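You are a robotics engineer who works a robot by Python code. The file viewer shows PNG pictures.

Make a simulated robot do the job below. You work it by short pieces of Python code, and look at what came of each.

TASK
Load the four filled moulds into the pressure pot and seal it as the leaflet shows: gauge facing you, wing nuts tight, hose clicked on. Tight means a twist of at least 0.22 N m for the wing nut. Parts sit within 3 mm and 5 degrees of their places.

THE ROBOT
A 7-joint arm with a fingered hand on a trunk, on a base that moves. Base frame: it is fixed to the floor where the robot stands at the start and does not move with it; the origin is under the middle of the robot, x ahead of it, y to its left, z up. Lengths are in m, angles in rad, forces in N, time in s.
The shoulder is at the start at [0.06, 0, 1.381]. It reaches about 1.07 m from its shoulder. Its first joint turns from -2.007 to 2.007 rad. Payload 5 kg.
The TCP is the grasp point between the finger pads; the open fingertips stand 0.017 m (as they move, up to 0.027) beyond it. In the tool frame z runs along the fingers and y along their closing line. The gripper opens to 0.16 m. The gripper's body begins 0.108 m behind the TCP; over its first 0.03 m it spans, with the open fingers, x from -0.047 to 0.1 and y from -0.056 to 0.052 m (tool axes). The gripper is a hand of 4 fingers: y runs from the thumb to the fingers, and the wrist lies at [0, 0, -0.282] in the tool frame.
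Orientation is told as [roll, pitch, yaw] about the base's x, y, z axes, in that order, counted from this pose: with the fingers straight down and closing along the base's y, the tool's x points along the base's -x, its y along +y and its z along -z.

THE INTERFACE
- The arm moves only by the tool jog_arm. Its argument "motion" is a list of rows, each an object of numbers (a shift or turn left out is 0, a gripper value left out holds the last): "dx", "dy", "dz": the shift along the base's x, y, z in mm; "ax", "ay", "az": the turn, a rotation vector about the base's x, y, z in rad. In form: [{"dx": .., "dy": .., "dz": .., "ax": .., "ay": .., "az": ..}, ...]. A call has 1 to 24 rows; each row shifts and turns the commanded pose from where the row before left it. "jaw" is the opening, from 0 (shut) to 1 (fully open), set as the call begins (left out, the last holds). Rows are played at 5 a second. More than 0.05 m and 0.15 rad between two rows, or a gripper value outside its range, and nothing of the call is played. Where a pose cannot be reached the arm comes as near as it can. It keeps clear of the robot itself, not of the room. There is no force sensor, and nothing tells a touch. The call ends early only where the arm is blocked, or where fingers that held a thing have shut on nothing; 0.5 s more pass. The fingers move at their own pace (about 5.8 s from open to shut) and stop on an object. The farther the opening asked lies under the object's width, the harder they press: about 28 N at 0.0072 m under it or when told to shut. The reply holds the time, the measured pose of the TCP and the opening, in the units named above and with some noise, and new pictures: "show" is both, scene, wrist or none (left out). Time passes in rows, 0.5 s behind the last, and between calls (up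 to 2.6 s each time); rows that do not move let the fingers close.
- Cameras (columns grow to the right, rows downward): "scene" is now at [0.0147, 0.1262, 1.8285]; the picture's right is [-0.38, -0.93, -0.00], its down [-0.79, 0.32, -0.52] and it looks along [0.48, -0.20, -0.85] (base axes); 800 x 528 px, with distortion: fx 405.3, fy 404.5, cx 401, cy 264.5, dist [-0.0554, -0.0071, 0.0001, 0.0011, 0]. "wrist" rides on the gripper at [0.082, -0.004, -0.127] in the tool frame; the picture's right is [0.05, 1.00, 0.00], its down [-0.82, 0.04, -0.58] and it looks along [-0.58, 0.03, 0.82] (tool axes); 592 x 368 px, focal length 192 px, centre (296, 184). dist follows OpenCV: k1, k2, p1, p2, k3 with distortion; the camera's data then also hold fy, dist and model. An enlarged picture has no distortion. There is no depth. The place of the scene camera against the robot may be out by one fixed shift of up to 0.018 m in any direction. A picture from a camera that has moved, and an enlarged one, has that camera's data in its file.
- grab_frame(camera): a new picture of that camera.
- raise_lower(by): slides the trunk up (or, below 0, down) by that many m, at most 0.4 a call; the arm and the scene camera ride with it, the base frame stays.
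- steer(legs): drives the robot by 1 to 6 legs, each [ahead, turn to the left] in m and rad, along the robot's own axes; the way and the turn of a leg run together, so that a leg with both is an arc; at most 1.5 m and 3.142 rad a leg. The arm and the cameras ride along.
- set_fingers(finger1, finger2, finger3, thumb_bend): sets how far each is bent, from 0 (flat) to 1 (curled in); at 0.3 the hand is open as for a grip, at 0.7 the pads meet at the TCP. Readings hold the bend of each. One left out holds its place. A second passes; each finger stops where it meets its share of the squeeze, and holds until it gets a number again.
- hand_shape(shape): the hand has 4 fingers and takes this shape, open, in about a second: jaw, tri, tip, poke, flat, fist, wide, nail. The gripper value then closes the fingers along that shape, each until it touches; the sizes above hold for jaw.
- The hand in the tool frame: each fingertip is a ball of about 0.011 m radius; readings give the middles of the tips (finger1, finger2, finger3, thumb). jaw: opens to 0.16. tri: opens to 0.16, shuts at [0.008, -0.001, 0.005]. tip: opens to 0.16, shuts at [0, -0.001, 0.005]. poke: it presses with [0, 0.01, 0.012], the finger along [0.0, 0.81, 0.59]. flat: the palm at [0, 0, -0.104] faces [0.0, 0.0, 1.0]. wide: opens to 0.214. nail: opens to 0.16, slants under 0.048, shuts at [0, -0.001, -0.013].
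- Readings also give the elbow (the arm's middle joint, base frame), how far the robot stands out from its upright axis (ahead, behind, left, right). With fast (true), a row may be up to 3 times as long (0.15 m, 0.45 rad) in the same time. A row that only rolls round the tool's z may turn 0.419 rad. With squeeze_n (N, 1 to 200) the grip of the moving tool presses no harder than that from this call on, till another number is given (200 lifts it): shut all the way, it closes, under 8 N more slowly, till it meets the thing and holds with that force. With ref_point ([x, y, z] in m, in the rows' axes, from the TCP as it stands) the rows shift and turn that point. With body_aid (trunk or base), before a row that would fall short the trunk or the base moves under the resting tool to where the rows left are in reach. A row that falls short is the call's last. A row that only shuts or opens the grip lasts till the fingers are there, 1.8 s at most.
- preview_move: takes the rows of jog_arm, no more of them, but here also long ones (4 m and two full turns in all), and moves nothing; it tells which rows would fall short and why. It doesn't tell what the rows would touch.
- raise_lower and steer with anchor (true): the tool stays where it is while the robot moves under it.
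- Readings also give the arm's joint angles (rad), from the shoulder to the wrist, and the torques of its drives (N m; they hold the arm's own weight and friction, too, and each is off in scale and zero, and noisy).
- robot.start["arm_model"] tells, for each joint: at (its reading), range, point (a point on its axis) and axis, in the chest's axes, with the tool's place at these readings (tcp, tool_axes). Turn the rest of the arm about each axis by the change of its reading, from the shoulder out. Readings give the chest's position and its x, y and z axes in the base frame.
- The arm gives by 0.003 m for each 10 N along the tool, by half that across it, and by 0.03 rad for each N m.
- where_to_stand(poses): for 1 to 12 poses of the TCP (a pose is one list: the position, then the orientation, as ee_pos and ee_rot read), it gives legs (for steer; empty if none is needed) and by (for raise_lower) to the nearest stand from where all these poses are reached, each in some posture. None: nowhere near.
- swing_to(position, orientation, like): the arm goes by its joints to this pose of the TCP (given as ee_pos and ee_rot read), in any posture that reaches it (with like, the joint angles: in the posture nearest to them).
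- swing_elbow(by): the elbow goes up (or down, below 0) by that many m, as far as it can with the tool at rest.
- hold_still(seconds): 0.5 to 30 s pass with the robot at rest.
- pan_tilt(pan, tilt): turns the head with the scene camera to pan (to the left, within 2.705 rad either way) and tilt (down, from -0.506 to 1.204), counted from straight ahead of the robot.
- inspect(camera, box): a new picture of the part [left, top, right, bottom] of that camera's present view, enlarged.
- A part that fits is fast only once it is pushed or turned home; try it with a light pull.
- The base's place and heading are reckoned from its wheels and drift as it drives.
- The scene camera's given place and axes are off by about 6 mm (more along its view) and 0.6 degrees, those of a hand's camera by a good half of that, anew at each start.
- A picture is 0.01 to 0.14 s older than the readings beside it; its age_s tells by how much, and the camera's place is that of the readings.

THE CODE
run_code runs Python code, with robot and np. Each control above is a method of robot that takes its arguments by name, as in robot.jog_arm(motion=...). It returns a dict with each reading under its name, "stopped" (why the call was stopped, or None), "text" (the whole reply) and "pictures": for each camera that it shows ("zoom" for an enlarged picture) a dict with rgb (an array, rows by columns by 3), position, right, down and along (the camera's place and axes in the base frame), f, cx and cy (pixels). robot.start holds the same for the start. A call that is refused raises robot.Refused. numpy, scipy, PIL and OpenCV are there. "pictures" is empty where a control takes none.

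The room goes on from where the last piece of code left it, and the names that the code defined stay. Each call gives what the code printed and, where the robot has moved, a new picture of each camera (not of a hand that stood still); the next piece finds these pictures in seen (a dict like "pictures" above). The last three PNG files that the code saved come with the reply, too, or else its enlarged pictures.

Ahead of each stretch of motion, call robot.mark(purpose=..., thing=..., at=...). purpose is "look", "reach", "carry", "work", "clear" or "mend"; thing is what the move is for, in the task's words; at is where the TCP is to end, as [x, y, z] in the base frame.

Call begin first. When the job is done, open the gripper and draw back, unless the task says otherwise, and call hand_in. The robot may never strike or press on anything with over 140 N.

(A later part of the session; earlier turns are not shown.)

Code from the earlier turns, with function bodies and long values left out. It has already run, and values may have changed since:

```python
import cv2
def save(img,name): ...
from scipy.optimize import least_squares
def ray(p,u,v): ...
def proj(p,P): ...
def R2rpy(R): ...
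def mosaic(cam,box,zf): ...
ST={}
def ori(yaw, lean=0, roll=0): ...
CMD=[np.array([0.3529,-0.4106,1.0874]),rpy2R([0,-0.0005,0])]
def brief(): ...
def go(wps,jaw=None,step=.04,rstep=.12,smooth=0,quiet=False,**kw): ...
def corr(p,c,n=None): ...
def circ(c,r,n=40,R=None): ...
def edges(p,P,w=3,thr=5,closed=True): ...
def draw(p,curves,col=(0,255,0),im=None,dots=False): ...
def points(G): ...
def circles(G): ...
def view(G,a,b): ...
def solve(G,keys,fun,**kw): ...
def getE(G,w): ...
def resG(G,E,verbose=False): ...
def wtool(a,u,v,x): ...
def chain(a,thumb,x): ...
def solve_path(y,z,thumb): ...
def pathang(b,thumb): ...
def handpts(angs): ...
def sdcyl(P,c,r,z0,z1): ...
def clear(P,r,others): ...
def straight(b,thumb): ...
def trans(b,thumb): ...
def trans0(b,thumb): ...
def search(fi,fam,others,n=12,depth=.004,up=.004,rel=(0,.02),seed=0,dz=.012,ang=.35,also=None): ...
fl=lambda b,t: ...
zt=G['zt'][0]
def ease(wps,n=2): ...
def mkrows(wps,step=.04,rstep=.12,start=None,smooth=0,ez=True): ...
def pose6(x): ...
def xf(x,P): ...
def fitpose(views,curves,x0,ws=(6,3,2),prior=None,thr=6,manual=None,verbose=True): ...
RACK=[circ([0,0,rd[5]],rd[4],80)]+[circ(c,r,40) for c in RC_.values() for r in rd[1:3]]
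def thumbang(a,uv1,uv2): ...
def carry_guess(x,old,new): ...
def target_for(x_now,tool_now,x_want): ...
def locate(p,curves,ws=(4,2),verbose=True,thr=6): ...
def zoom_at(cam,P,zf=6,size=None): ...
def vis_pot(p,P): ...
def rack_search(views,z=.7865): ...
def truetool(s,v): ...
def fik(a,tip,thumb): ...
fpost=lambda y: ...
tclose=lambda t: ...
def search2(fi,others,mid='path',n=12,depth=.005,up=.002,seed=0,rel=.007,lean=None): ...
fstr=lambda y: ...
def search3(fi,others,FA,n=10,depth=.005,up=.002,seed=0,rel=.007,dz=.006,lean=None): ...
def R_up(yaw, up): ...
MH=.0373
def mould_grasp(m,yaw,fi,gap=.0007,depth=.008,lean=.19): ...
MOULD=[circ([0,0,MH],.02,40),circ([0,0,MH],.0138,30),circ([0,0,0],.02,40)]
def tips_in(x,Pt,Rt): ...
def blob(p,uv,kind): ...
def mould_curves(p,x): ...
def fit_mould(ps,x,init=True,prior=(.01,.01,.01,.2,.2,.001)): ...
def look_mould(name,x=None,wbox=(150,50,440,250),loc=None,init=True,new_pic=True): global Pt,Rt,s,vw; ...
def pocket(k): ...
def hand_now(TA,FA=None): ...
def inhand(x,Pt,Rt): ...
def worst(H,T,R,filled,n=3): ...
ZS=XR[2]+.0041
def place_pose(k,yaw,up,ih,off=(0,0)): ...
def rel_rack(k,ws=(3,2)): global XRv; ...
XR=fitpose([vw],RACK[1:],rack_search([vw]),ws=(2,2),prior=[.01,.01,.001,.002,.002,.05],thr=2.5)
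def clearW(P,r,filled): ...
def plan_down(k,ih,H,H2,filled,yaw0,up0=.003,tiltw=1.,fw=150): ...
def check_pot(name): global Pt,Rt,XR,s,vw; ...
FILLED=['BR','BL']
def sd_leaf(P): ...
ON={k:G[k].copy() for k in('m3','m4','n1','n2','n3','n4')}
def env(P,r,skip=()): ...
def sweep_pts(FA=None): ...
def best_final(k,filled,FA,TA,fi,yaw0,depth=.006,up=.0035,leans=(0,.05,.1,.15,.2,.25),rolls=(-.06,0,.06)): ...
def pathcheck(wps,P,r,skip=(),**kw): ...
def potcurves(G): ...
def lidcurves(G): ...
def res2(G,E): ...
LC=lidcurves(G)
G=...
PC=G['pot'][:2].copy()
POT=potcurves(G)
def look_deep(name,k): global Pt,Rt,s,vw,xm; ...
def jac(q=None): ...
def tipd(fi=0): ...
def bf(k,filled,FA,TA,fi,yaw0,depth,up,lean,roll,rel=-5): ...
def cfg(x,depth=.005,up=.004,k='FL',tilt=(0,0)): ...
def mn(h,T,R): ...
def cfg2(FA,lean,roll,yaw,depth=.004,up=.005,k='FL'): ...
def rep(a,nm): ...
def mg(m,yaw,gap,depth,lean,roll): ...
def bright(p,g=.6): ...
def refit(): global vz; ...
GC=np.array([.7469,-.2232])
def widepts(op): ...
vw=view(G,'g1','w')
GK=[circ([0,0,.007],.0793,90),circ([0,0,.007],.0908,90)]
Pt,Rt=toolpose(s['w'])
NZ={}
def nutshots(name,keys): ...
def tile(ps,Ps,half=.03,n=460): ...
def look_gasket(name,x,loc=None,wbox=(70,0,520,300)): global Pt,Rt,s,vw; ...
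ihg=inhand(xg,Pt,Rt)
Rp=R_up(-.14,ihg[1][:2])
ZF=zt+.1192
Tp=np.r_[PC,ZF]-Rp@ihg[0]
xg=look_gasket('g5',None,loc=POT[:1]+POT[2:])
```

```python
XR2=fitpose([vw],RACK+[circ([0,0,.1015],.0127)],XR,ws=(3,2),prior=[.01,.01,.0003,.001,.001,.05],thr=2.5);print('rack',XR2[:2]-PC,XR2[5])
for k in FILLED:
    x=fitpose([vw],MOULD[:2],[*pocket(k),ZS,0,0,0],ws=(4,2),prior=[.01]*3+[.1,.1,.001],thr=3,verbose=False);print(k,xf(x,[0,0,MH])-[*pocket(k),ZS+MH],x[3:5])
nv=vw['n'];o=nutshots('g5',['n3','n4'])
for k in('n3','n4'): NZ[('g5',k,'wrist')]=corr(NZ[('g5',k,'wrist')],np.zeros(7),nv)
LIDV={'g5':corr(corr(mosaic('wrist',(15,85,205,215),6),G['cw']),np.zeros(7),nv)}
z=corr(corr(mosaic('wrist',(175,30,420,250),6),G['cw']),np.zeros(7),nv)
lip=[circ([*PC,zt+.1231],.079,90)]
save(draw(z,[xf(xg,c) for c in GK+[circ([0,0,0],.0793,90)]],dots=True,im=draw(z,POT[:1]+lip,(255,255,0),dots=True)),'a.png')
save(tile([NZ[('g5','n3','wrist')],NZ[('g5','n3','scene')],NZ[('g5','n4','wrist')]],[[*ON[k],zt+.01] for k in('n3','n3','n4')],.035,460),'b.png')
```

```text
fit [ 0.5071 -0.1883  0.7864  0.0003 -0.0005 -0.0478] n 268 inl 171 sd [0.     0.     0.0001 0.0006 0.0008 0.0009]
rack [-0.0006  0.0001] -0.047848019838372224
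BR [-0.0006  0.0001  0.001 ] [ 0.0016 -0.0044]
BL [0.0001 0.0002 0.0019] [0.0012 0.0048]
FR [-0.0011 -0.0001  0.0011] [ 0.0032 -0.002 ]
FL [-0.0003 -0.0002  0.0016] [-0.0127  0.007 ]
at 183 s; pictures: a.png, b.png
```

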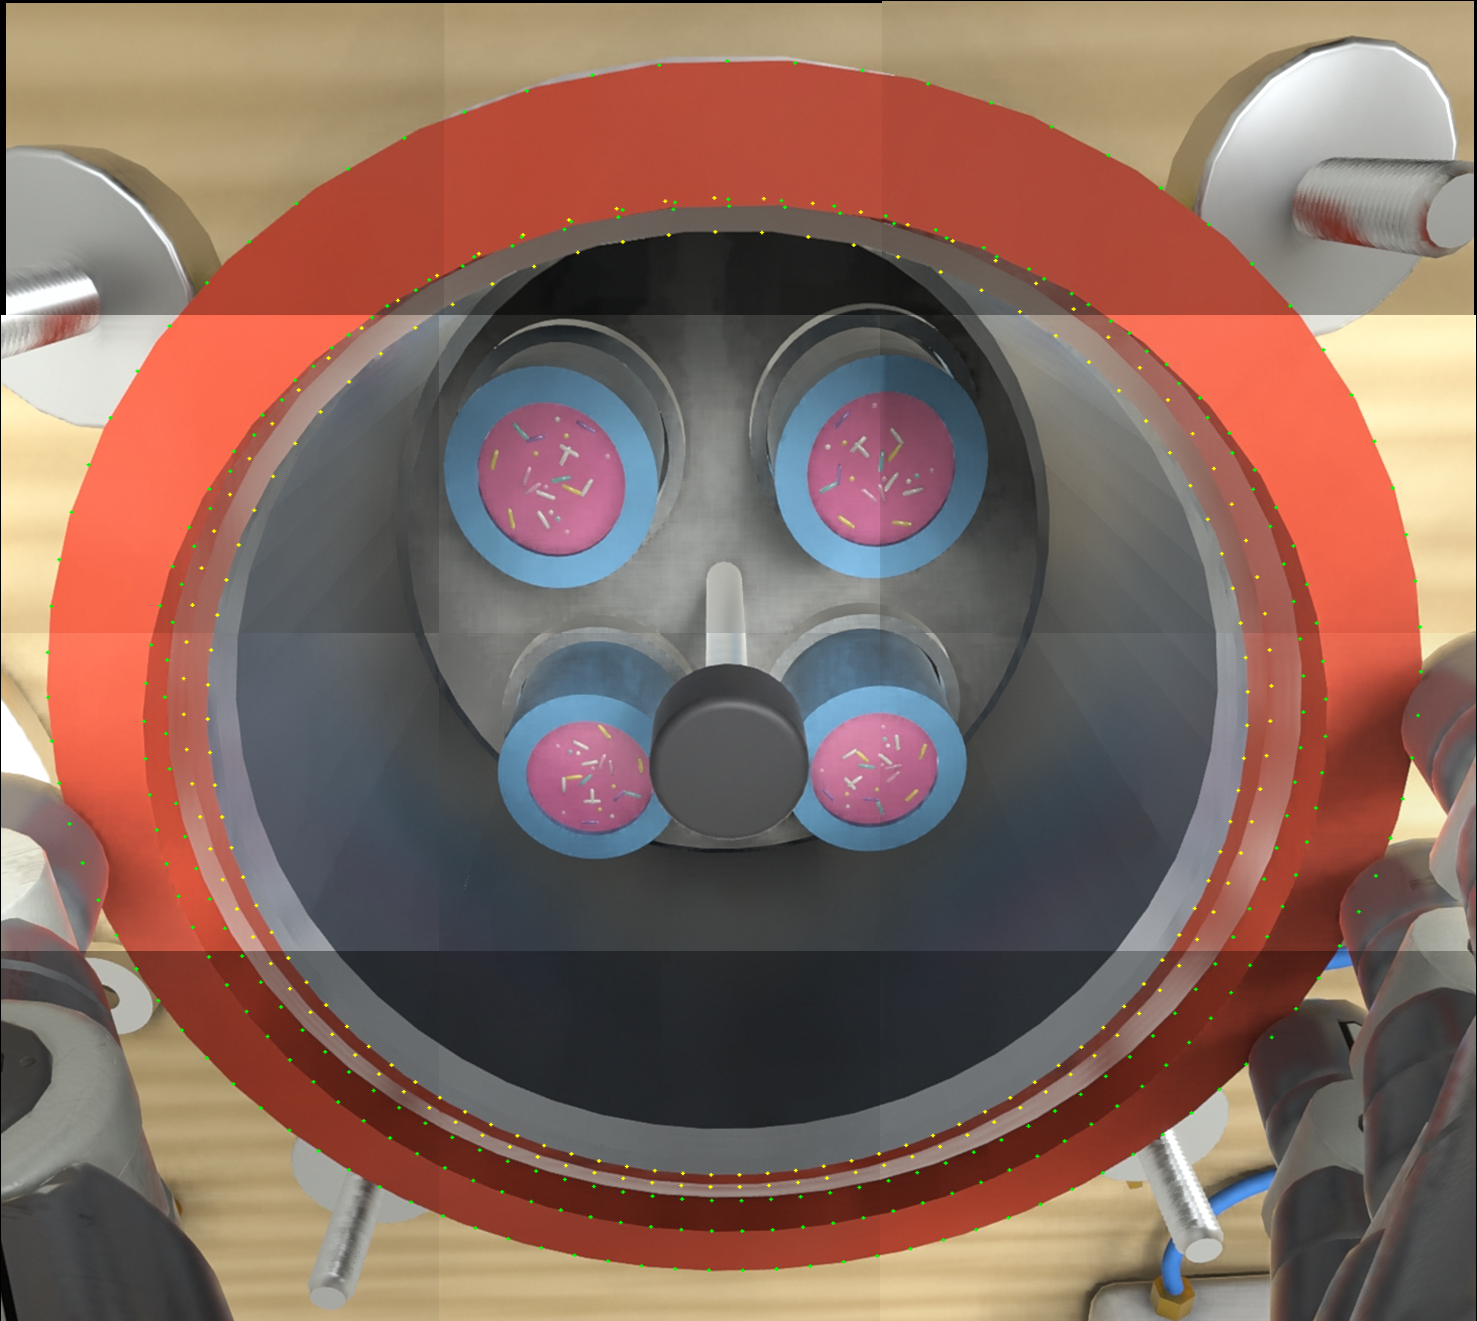

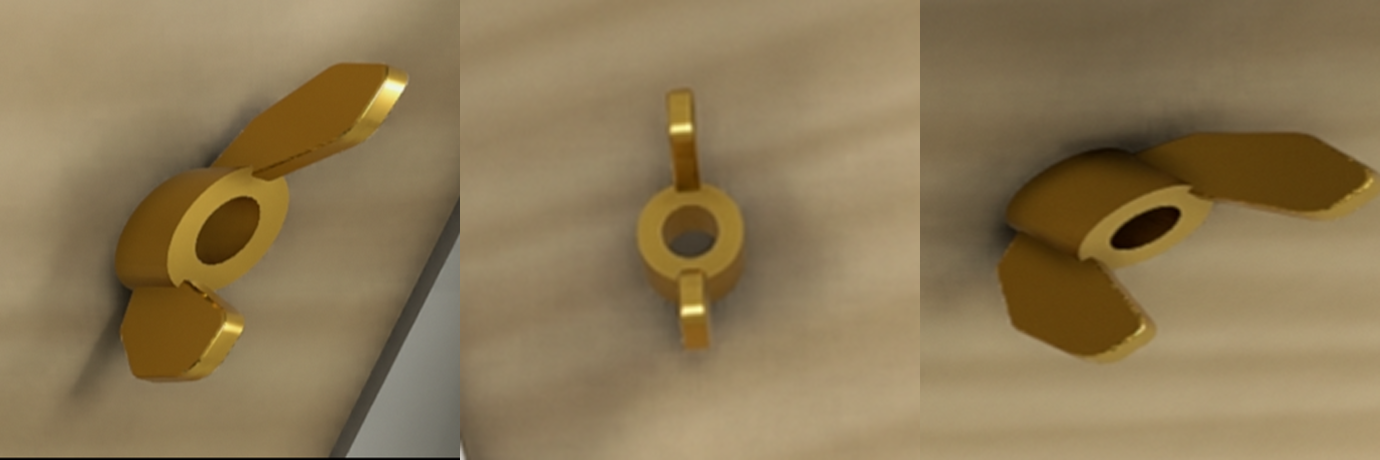

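```python
def cmd_for(x_now,x_want):
    T,R=target_for(x_now,(Pt,Rt),x_want);return T-(Pt-CMD[0]),R@Rt.T@CMD[1]
T,R=cmd_for(xg,[PC[0]+.0013,PC[1]+.0005,ZF+.0042,0,.033,xg[5]]);print(T-CMD[0],R2rpy(R))
go([(T,R)],step=.0023)
xg=look_gasket('g6',None,loc=POT[:1]+POT[2:]);print(xg[:3]-[*PC,ZF],xg[3:5])
def gpic():
    z=corr(corr(mosaic('wrist',(175,30,420,250),5),G['cw']),np.zeros(7),vw['n'])
    save(draw(z,[xf(xg,c) for c in GK+[circ([0,0,0],.0793,90)]],dots=True,im=draw(z,POT[:1]+lip,(255,255,0),dots=True)),'a.png')
    save(cv2.resize(zoom_at('scene',[*PC,.89])['rgb'],None,fx=1.6,fy=1.6,interpolation=cv2.INTER_CUBIC),'b.png')
gpic()
```

```text
[ 0.0011 -0.0003 -0.0066] [-0.0021  0.0009 -0.1399]
t 184.1 stop None pos [0.5085, -0.1893, 0.9177] rot [0.001, 0.004, -0.141] w 0.1734 | cmd [ 0.5085 -0.1895  0.9161] [-0.0021  0.0009 -0.1399]
  q [0.916, 0.698, 0.52, 2.162, -0.913, 0.55, -1.358] tau [-0.34, -21.12, 9.16, -3.65, 0.47, -0.16, 0.29] elbow [0.3052, -0.207, 1.5371] chest 1.2619
  tips [[0.0296, 0.0962, 0.0034], [0.0001, 0.0976, 0.0022], [-0.0302, 0.0951, 0.0036], [-0.0001, -0.0989, 0.0013]] [0.26, 0.24, 0.27, 0.24]
loc [ 0.0002  0.0007  0.0006 -0.0003 -0.0005 -0.0015] 216 187
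fit [ 0.5084 -0.1882  0.9043  0.0025  0.0418  0.0619] n 170 inl 152 sd [0.     0.     0.     0.0007 0.0008 0.001 ]
err [-0.      0.0009  0.0008] gasket in tool (array([0.0001, 0.0003, 0.0125]), array([-0.0388,  0.0056, -0.9992]))
[0.0007 0.0002 0.0049] [0.0025 0.0418]
at 184 s; pictures: scene, wrist, a.png, b.png
```

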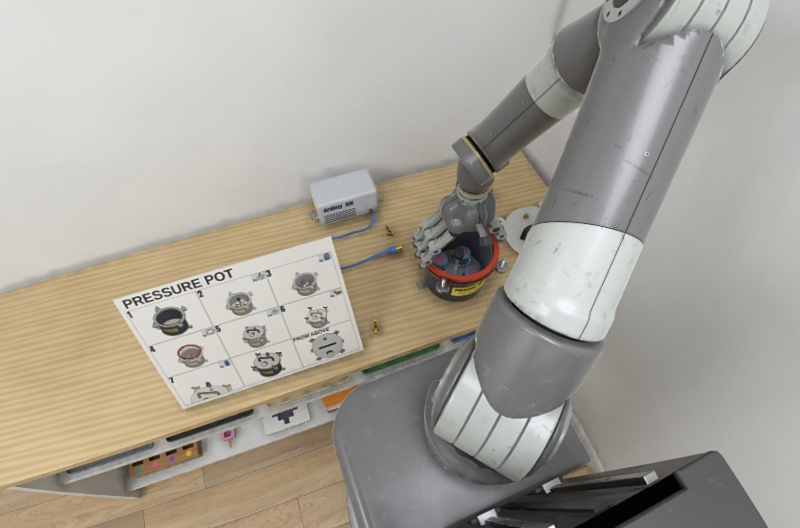

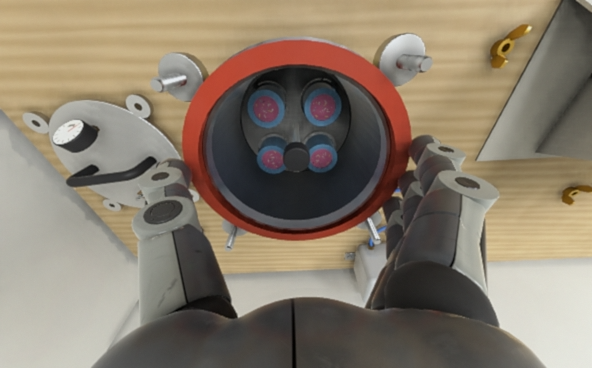

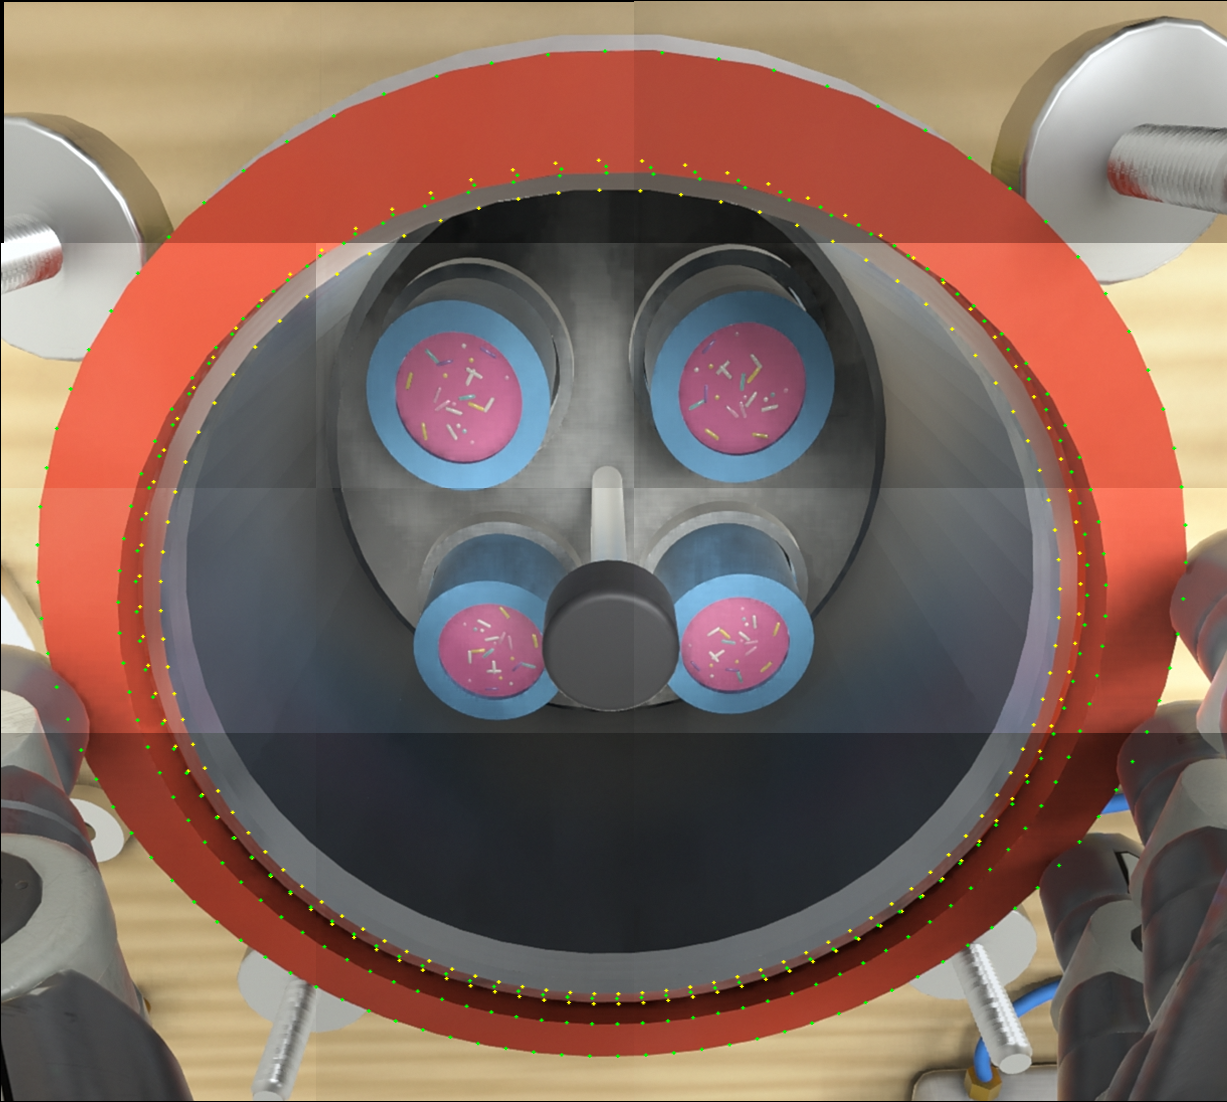

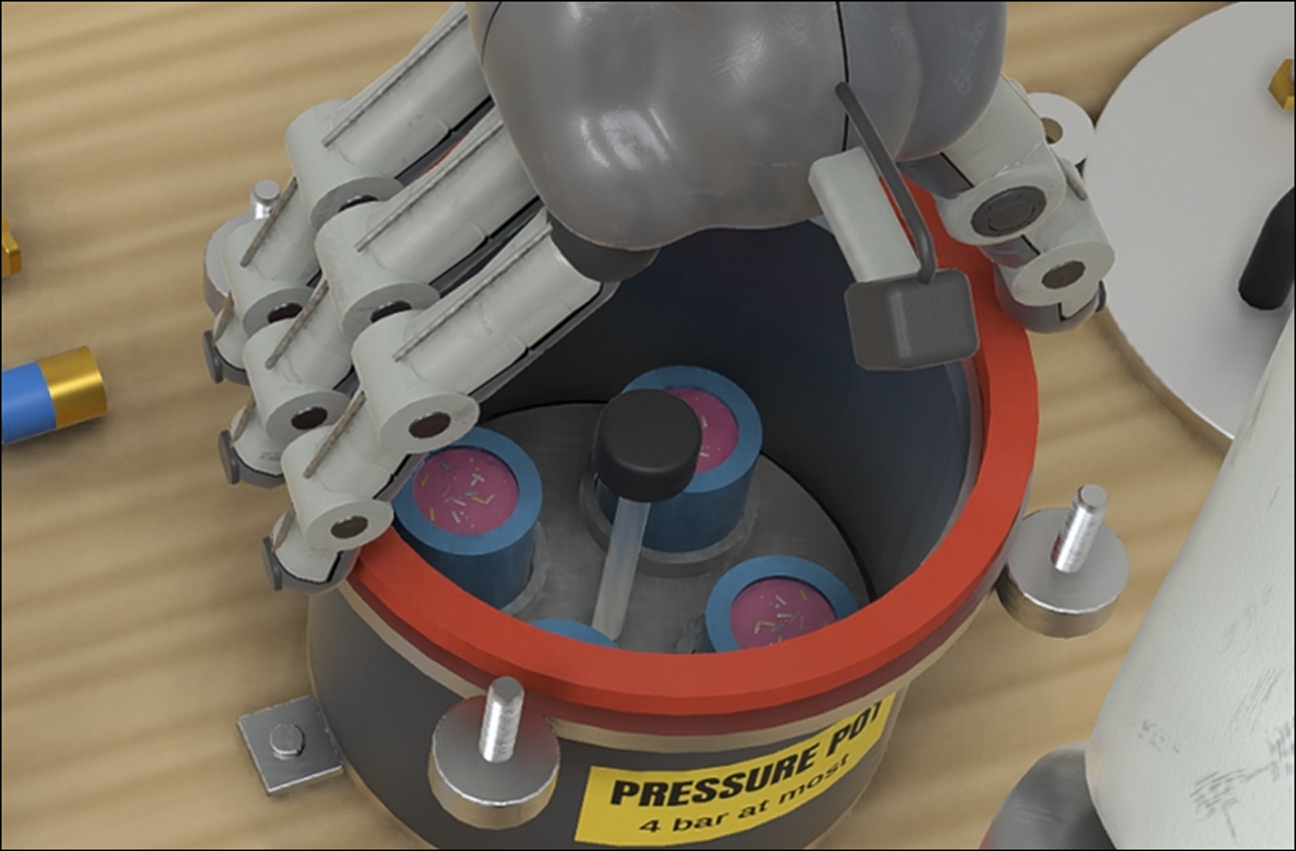

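```python
T1,R1=cmd_for(xg,[PC[0]-.0002,PC[1]+.0001,ZF+.0032,0,.034,xg[5]]);T,R=cmd_for(xg,[PC[0]-.0003,PC[1]+.0001,ZF-.0002,0,.002,xg[5]]);print(T-CMD[0],R2rpy(R))
go([(T1,R1),(T,R)],step=.0015,rstep=.011)
xg=look_gasket('g7',[*PC,ZF,0,0,0],loc=POT[:1]+POT[2:]);print(xg[:3]-[*PC,ZF],xg[3:5]);gpic()
```

```text
[-0.0015 -0.0001 -0.0051] [ 0.001  -0.0389 -0.14  ]
t 185.3 stop None pos [0.5065, -0.1899, 0.9125] rot [0.001, -0.04, -0.143] w 0.1735 | cmd [ 0.507  -0.1896  0.911 ] [ 0.001  -0.0389 -0.14  ]
  q [0.909, 0.686, 0.49, 2.197, -0.932, 0.463, -1.299] tau [0.43, -20.25, 8.98, -3.15, 0.35, -0.26, 0.14] elbow [0.3023, -0.2049, 1.5398] chest 1.262
  tips [[0.0296, 0.0962, 0.0034], [0.0001, 0.0976, 0.0022], [-0.0302, 0.0951, 0.0036], [-0.0001, -0.0989, 0.0013]] [0.26, 0.24, 0.27, 0.24]
loc [ 0.0008  0.0003 -0.      0.0002 -0.0017 -0.0006] 203 176
fit [ 0.5065 -0.1884  0.9005 -0.0011  0.0007 -0.    ] n 172 inl 158 sd [0.     0.     0.     0.0007 0.0007 0.001 ]
err [-0.0009  0.0008  0.0019] gasket in tool (array([0.0001, 0.0003, 0.0125]), array([-0.0393,  0.0046, -0.9992]))
[-0.0012 -0.      0.001 ] [-0.0011  0.0007]
at 185 s; pictures: scene, wrist, a.png, b.png
```

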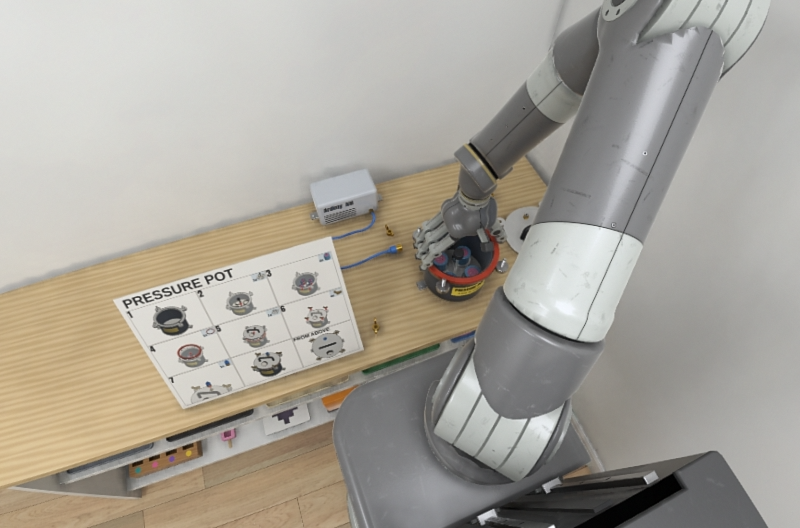

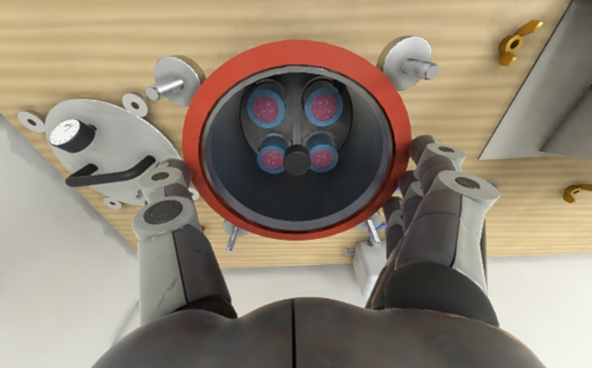

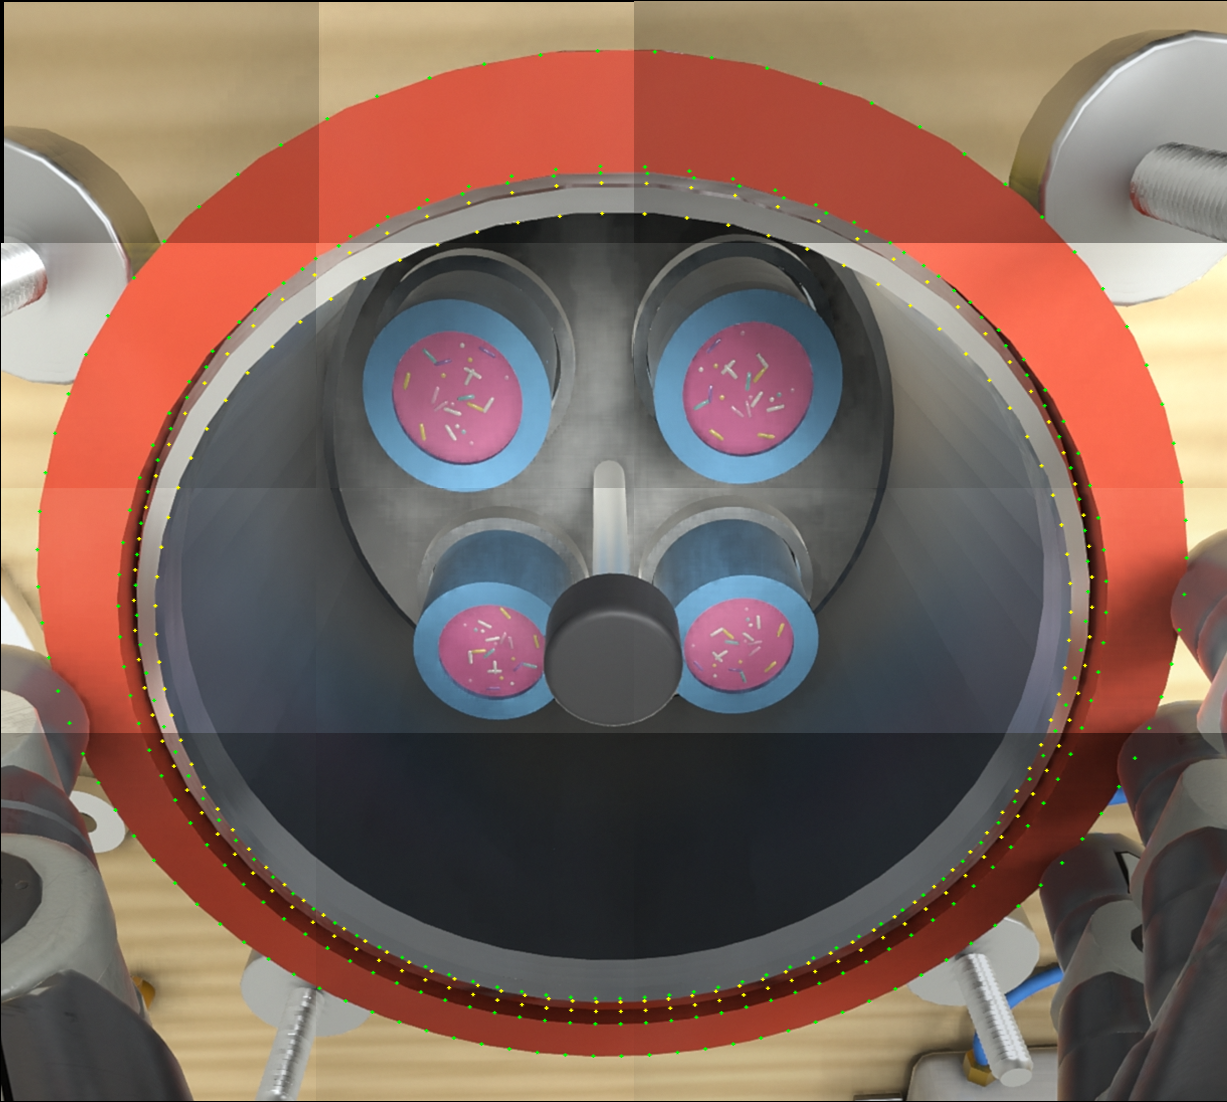

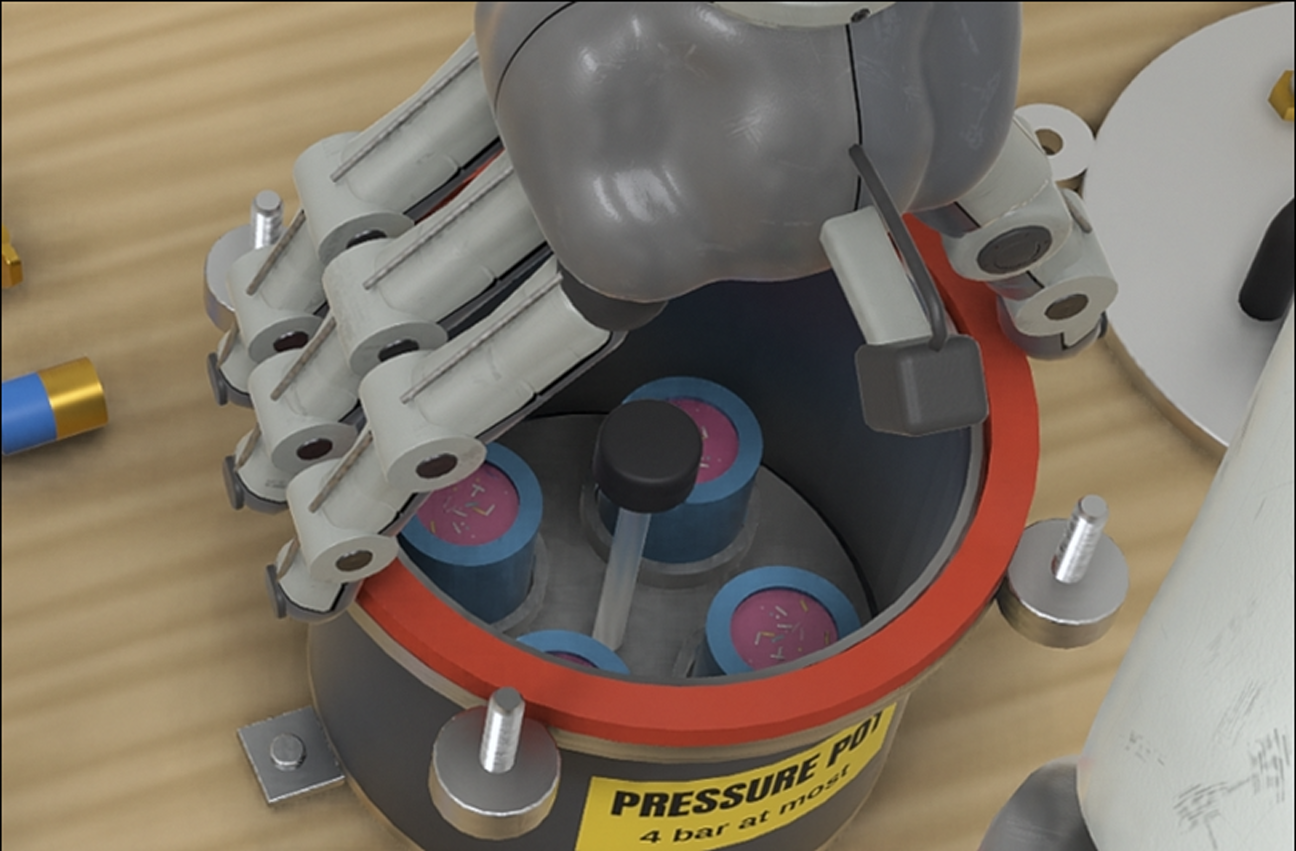

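```python
go([(CMD[0]+[.0008,0,-.0015],None)],step=.002,quiet=True)
robot.mark(purpose='clear',thing='gasket',at=(CMD[0]+[0,0,.05]).tolist())
go([(CMD[0],None),(CMD[0],None),(CMD[0],None),(CMD[0],None),(CMD[0]+[0,0,.004],None),(CMD[0]+[0,0,.05],ori(-.14))],jaw=.93,step=.014)
xg=look_gasket('g8',[*PC,ZF,0,0,0],loc=POT[:1]+POT[2:]);print(xg[:3]-[*PC,ZF],xg[3:5]);gpic()
LIDV['g8']=corr(corr(mosaic('wrist',(30,60,220,190),6),G['cw']),np.zeros(7),vw['n']);save(LIDV['g8']['rgb'],'c.png')
o=nutshots('g8',['n3','n4'])
for k in('n3','n4'): NZ[('g8',k,'wrist')]=corr(NZ[('g8',k,'wrist')],np.zeros(7),vw['n'])
```

```text
t 189.1 stop None pos [0.5064, -0.1895, 0.9607] rot [0.001, 0.002, -0.144] w 0.1989 | cmd [ 0.5078 -0.1896  0.9595] [ 0.    0.   -0.14]
  q [0.997, 0.606, 0.614, 2.178, -0.838, 0.641, -1.47] tau [-0.56, -18.2, 9.17, -4.87, 0.53, -0.04, 0.18] elbow [0.2736, -0.1978, 1.5615] chest 1.2619
  tips [[0.0303, 0.1084, -0.0072], [0.0004, 0.1099, -0.0069], [-0.0303, 0.111, -0.0072], [0.0005, -0.1117, -0.0088]] [0.16, 0.15, 0.15, 0.0]
loc [-0.0008  0.0003  0.     -0.0005 -0.0001 -0.0009] 217 181
fit [ 0.5068 -0.1885  0.9003 -0.0003  0.0006  0.    ] n 186 inl 179 sd [0.     0.     0.0001 0.0011 0.0011 0.001 ]
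err [-0.0005  0.0007  0.0011] gasket in tool (array([0.0005, 0.    , 0.0604]), array([ 0.0002,  0.0034, -1.    ]))
[-0.0008 -0.0001  0.0008] [-0.0003  0.0006]
at 189 s; pictures: scene, wrist, a.png, b.png, c.png
```

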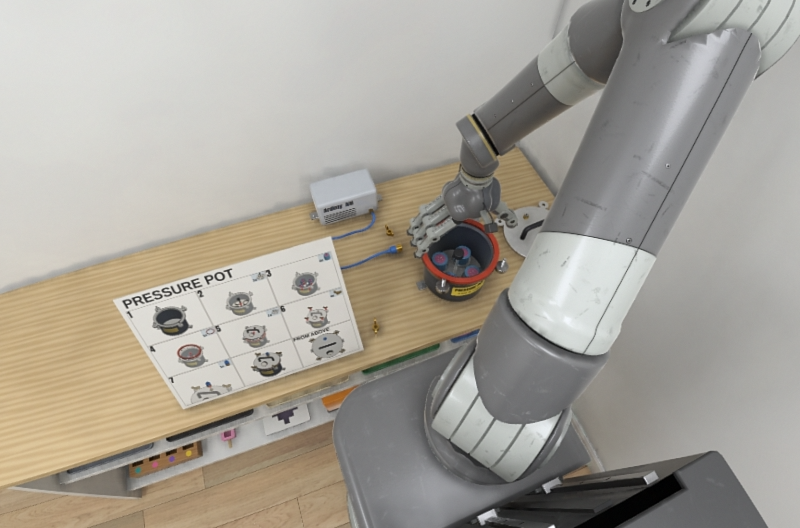

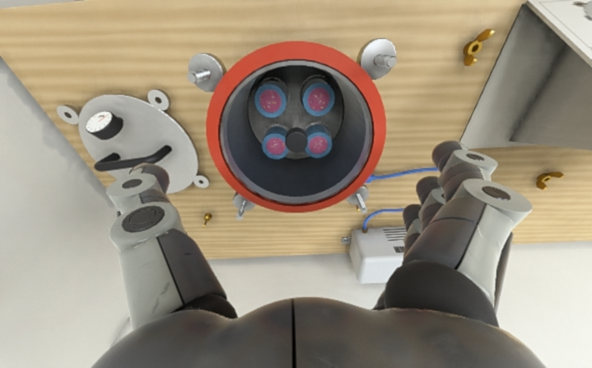

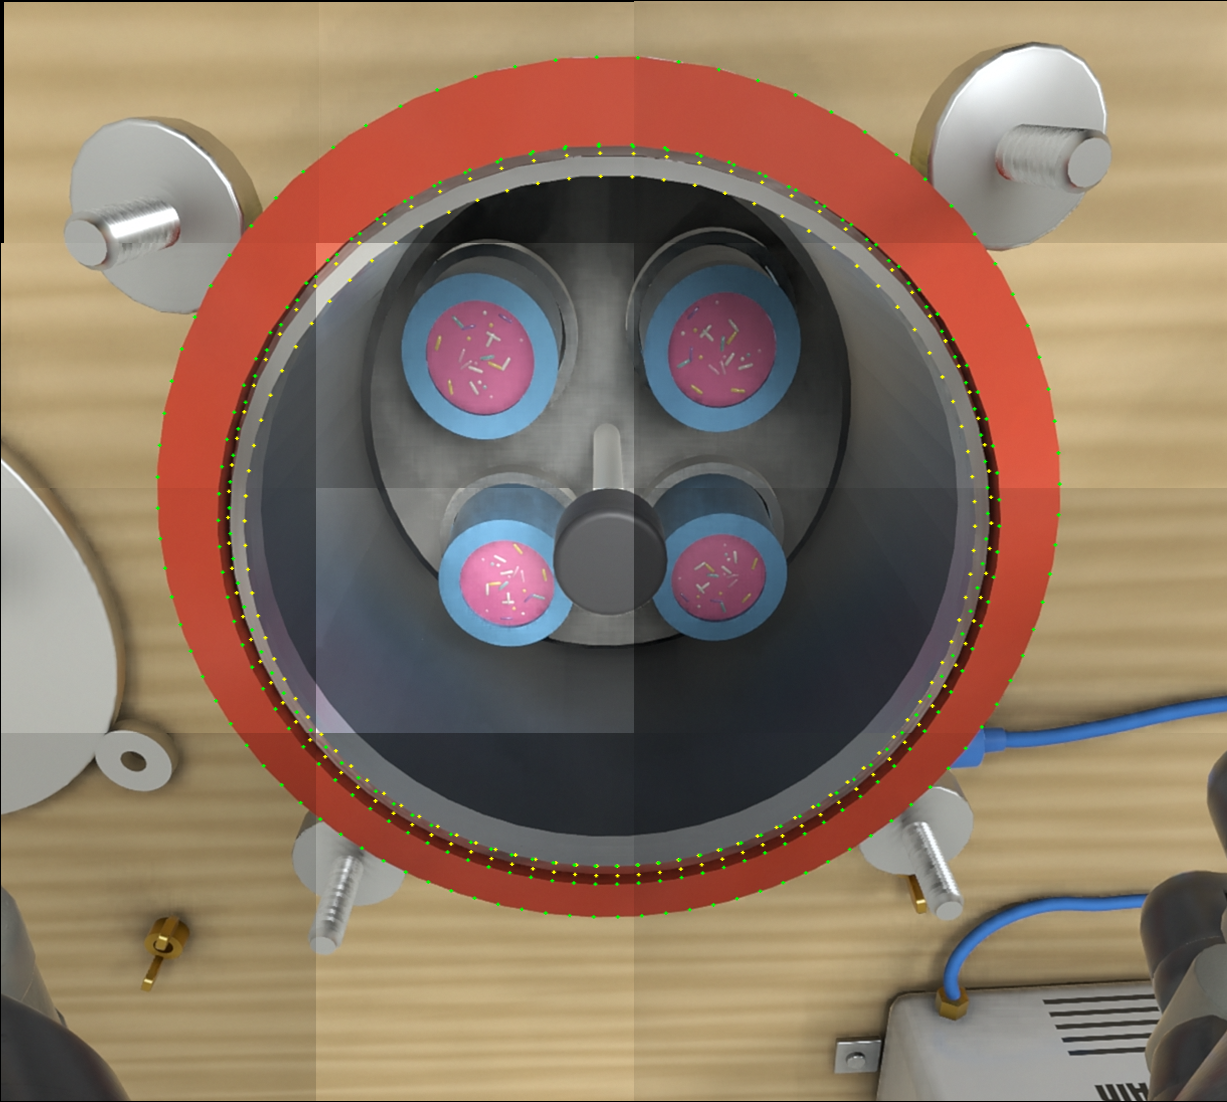

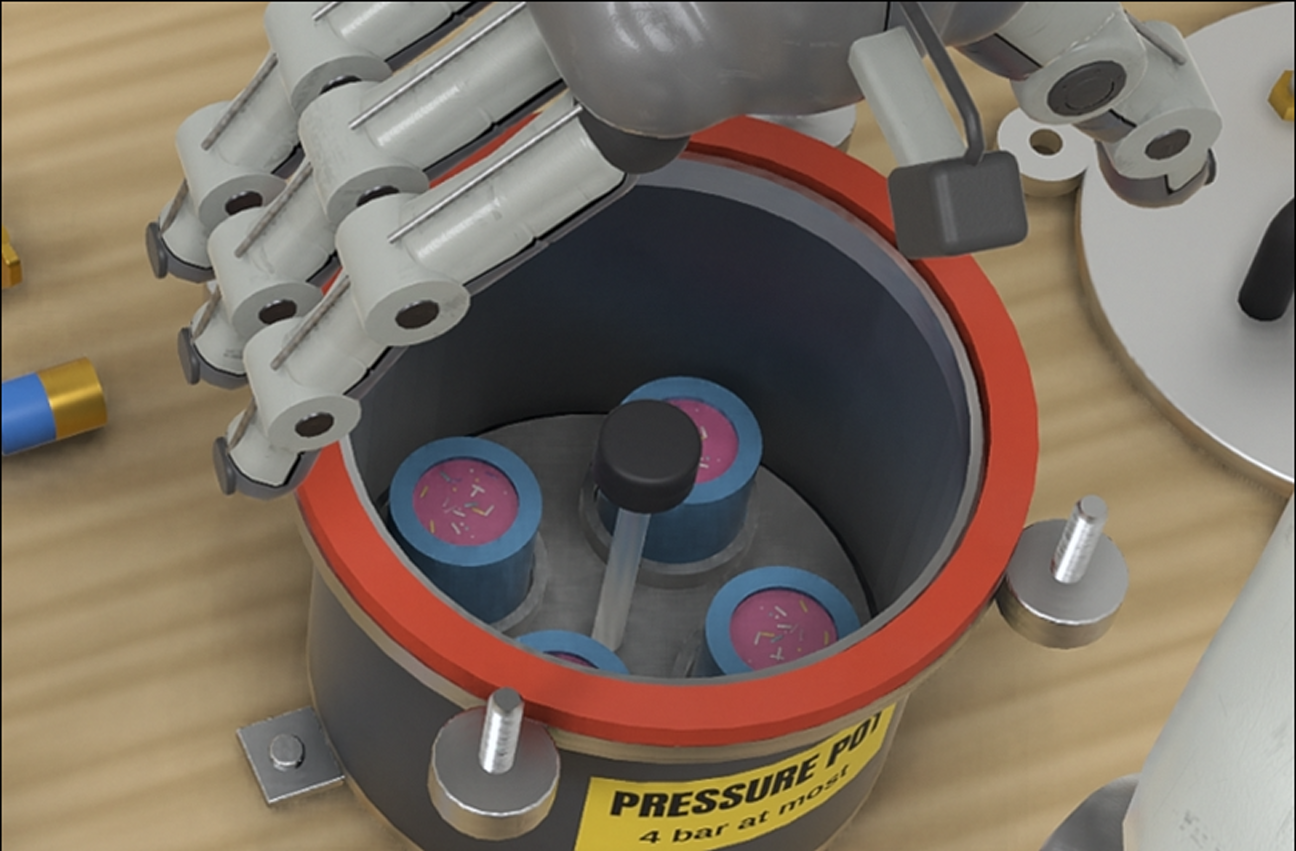

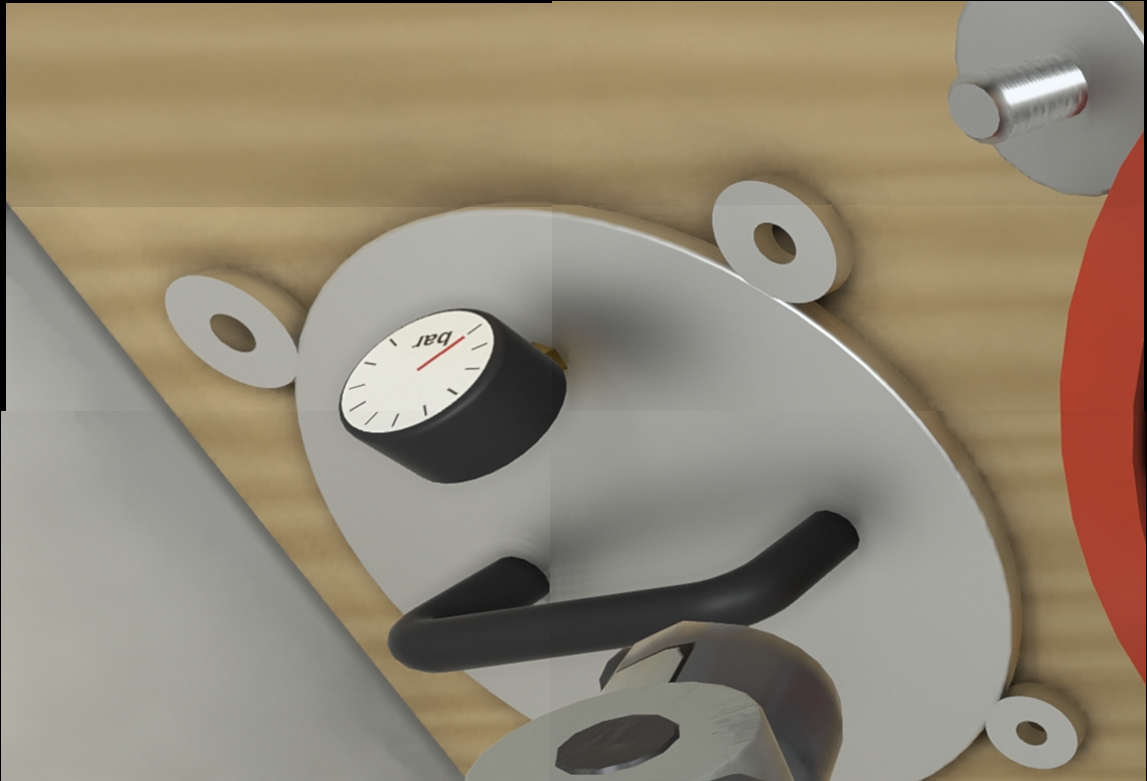

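```python
XL=np.array([.5422,-.4578,zt,0,0,.0506]);xgs=xg.copy()
vis=[]
for a,s_ in ST.items():
    for b in('w','s'):
        if b in s_:
            try: p=view(G,a,b)
            except Exception as e: continue
            u=proj(p,xf(XL,np.array([[0,0,.04],[0,.05,.01]])));h,w=p['rgb'].shape[:2]
            if ((u>0)&(u<[w,h])).all(): vis.append((a,b))
print(vis);print([(len(c),(c.mean(0)-XL[:3]).round(4),np.linalg.norm(c[0]-c.mean(0)).round(4)) for c in LC])
ps=[view(G,*v) for v in vis];n=len(ps);t=tile(ps,[xf(XL,[0,0,.02])]*n,.11,380)
rows=[t[:,i:i+380*4] for i in range(0,t.shape[1],380*4)];rows=[np.pad(r,((0,0),(0,1520-r.shape[1]),(0,0))) for r in rows];save(np.vstack(rows),'a.png')
```

```text
[('A', 'w'), ('A', 's'), ('B', 'w'), ('B', 's'), ('M1f', 'w'), ('M1g', 'w'), ('M1h', 'w'), ('M1i', 'w'), ('M1j', 'w'), ('m4g', 'w'), ('g0', 'w'), ('g0', 's'), ('g5', 'w'), ('g6', 'w'), ('g7', 'w'), ('g8', 'w')]
[(60, array([0.    , 0.    , 0.0066]), np.float64(0.0915)), (16, array([0.0702, 0.0777, 0.0072]), np.float64(0.0046)), (16, array([-0.0777,  0.0702,  0.0072]), np.float64(0.0046)), (16, array([-0.0702, -0.0776,  0.0072]), np.float64(0.0046)), (16, array([ 0.0777, -0.0702,  0.0072]), np.float64(0.0046)), (24, array([0.0702, 0.0777, 0.0072]), np.float64(0.014)), (24, array([-0.0777,  0.0702,  0.0072]), np.float64(0.014)), (24, array([-0.0702, -0.0776,  0.0072]), np.float64(0.014)), (24, array([ 0.0777, -0.0702,  0.0072]), np.float64(0.014)), (80, array([0.2047, 0.2346, 0.0072]), np.float64(0.0793)), (80, array([0.2047, 0.2346, 0.0072]), np.float64(0.0908))]
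at 189 s; pictures: a.png
```

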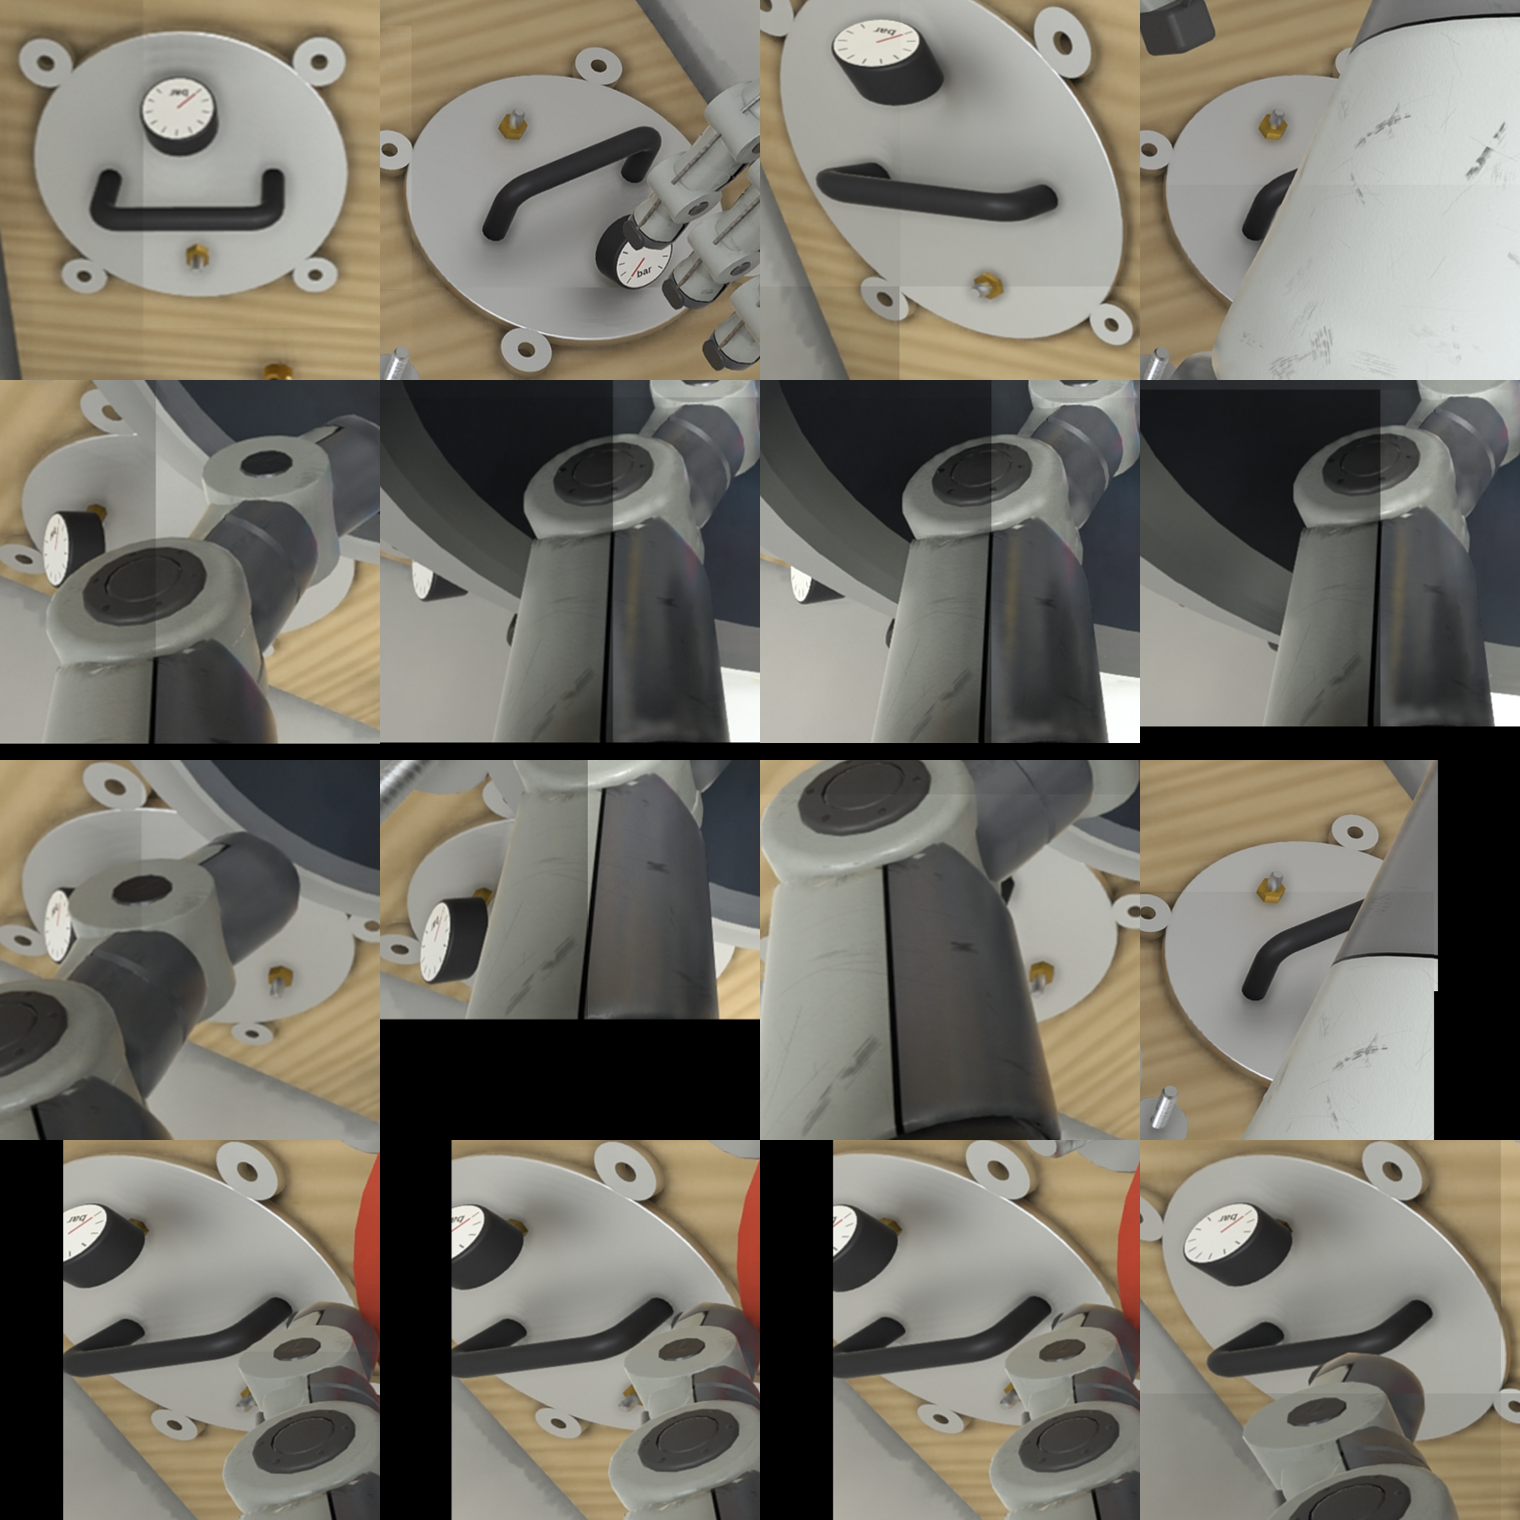

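```python
def silh(p,A,B,r,n=12):
    A=np.array(A,float);B=np.array(B,float);a=(B-A)/np.linalg.norm(B-A);v=p['position']-A;v=v-a*(v@a);d=np.linalg.norm(v);v/=d;w=np.cross(a,v);c=r/d;s_=np.sqrt(1-c*c)
    return [np.linspace(A,B,n)+r*(c*v+sg*s_*w) for sg in(1,-1)]
def fitpar(views,cf_,x0,prior,ws=(8,4,2),thr=5,verbose=True):
    x=np.array(x0,float);x0=x.copy();prior=np.array(prior,float)
    for w in ws:
        E=[[edges(p,c,w,thr) for c in cf_(x,p)] for p in views]
        f=lambda x:np.r_[np.concatenate([((proj(p,c[ok])-U[ok])*N[ok]).sum(1) for p,e in zip(views,E) for c,(ok,U,N) in zip(cf_(x,p),e) if ok.any()])/max(.5,w/5),(x-x0)/prior]
        sol=least_squares(f,x,loss='cauchy',x_scale=.001);x=sol.x
    if verbose: print('fit',x,'n',len(sol.fun),'inl',(np.abs(sol.fun)<1).sum(),'sd',np.sqrt(np.diag(np.linalg.pinv(sol.jac.T@sol.jac))))
    return x
VL=[locate(p,LC[:9]) for p in (view(G,'A','w'),view(G,'A','s'),view(G,'B','w'),LIDV['g8'],view(G,'M1j','w'))]
def untile(p,uv,half=.11,n=380):
    P=xf(XL,[0,0,.02]);u=proj(p,P)[0];h=half*p['f']/((P-p['position'])@p['along']);return u+(np.array(uv)/n-.5)*2*h
V0=[view(G,'A','w'),view(G,'A','s'),view(G,'B','w')]
def tl(uvs):
    A=np.zeros((3,3));b=np.zeros(3)
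    for p,uv in zip(V0,uvs):
        o,d=ray(p,*untile(p,uv));M=np.eye(3)-np.outer(d,d);A+=M;b+=M@o
    return pose6(XL)[1].T@(np.linalg.solve(A,b)-XL[:3])
print('gauge',tl([(178,108),(643-380,260),(877-760,42)]),'nip top',tl([(198,265),(517-380,113),(977-760,290)]),'corner',tl([(268,217),(512-380,190),(1015-760,208)]),'post',tl([(273,177),(493-380,232),(1045-760,197)]))
```

```text
loc [-0.0002  0.0001  0.0002 -0.0001 -0.0001  0.0001] 216 210
loc [-0.0005  0.0007  0.0014  0.      0.0001 -0.0001] 187 167
loc [-0.0002  0.      0.0002  0.0002 -0.0002  0.0004] 189 184
loc [-0.0003  0.0001  0.0003  0.0001 -0.0007  0.0008] 162 122
loc [-0.0002  0.0003  0.     -0.0003  0.0001  0.0005] 190 177
gauge [-0.0641  0.0002  0.0399] nip top [0.0552 0.0006 0.0231] corner [0.0014 0.0462 0.0449] post [-0.      0.0479  0.0066]
at 189 s; pictures: none, as the robot has not moved
```

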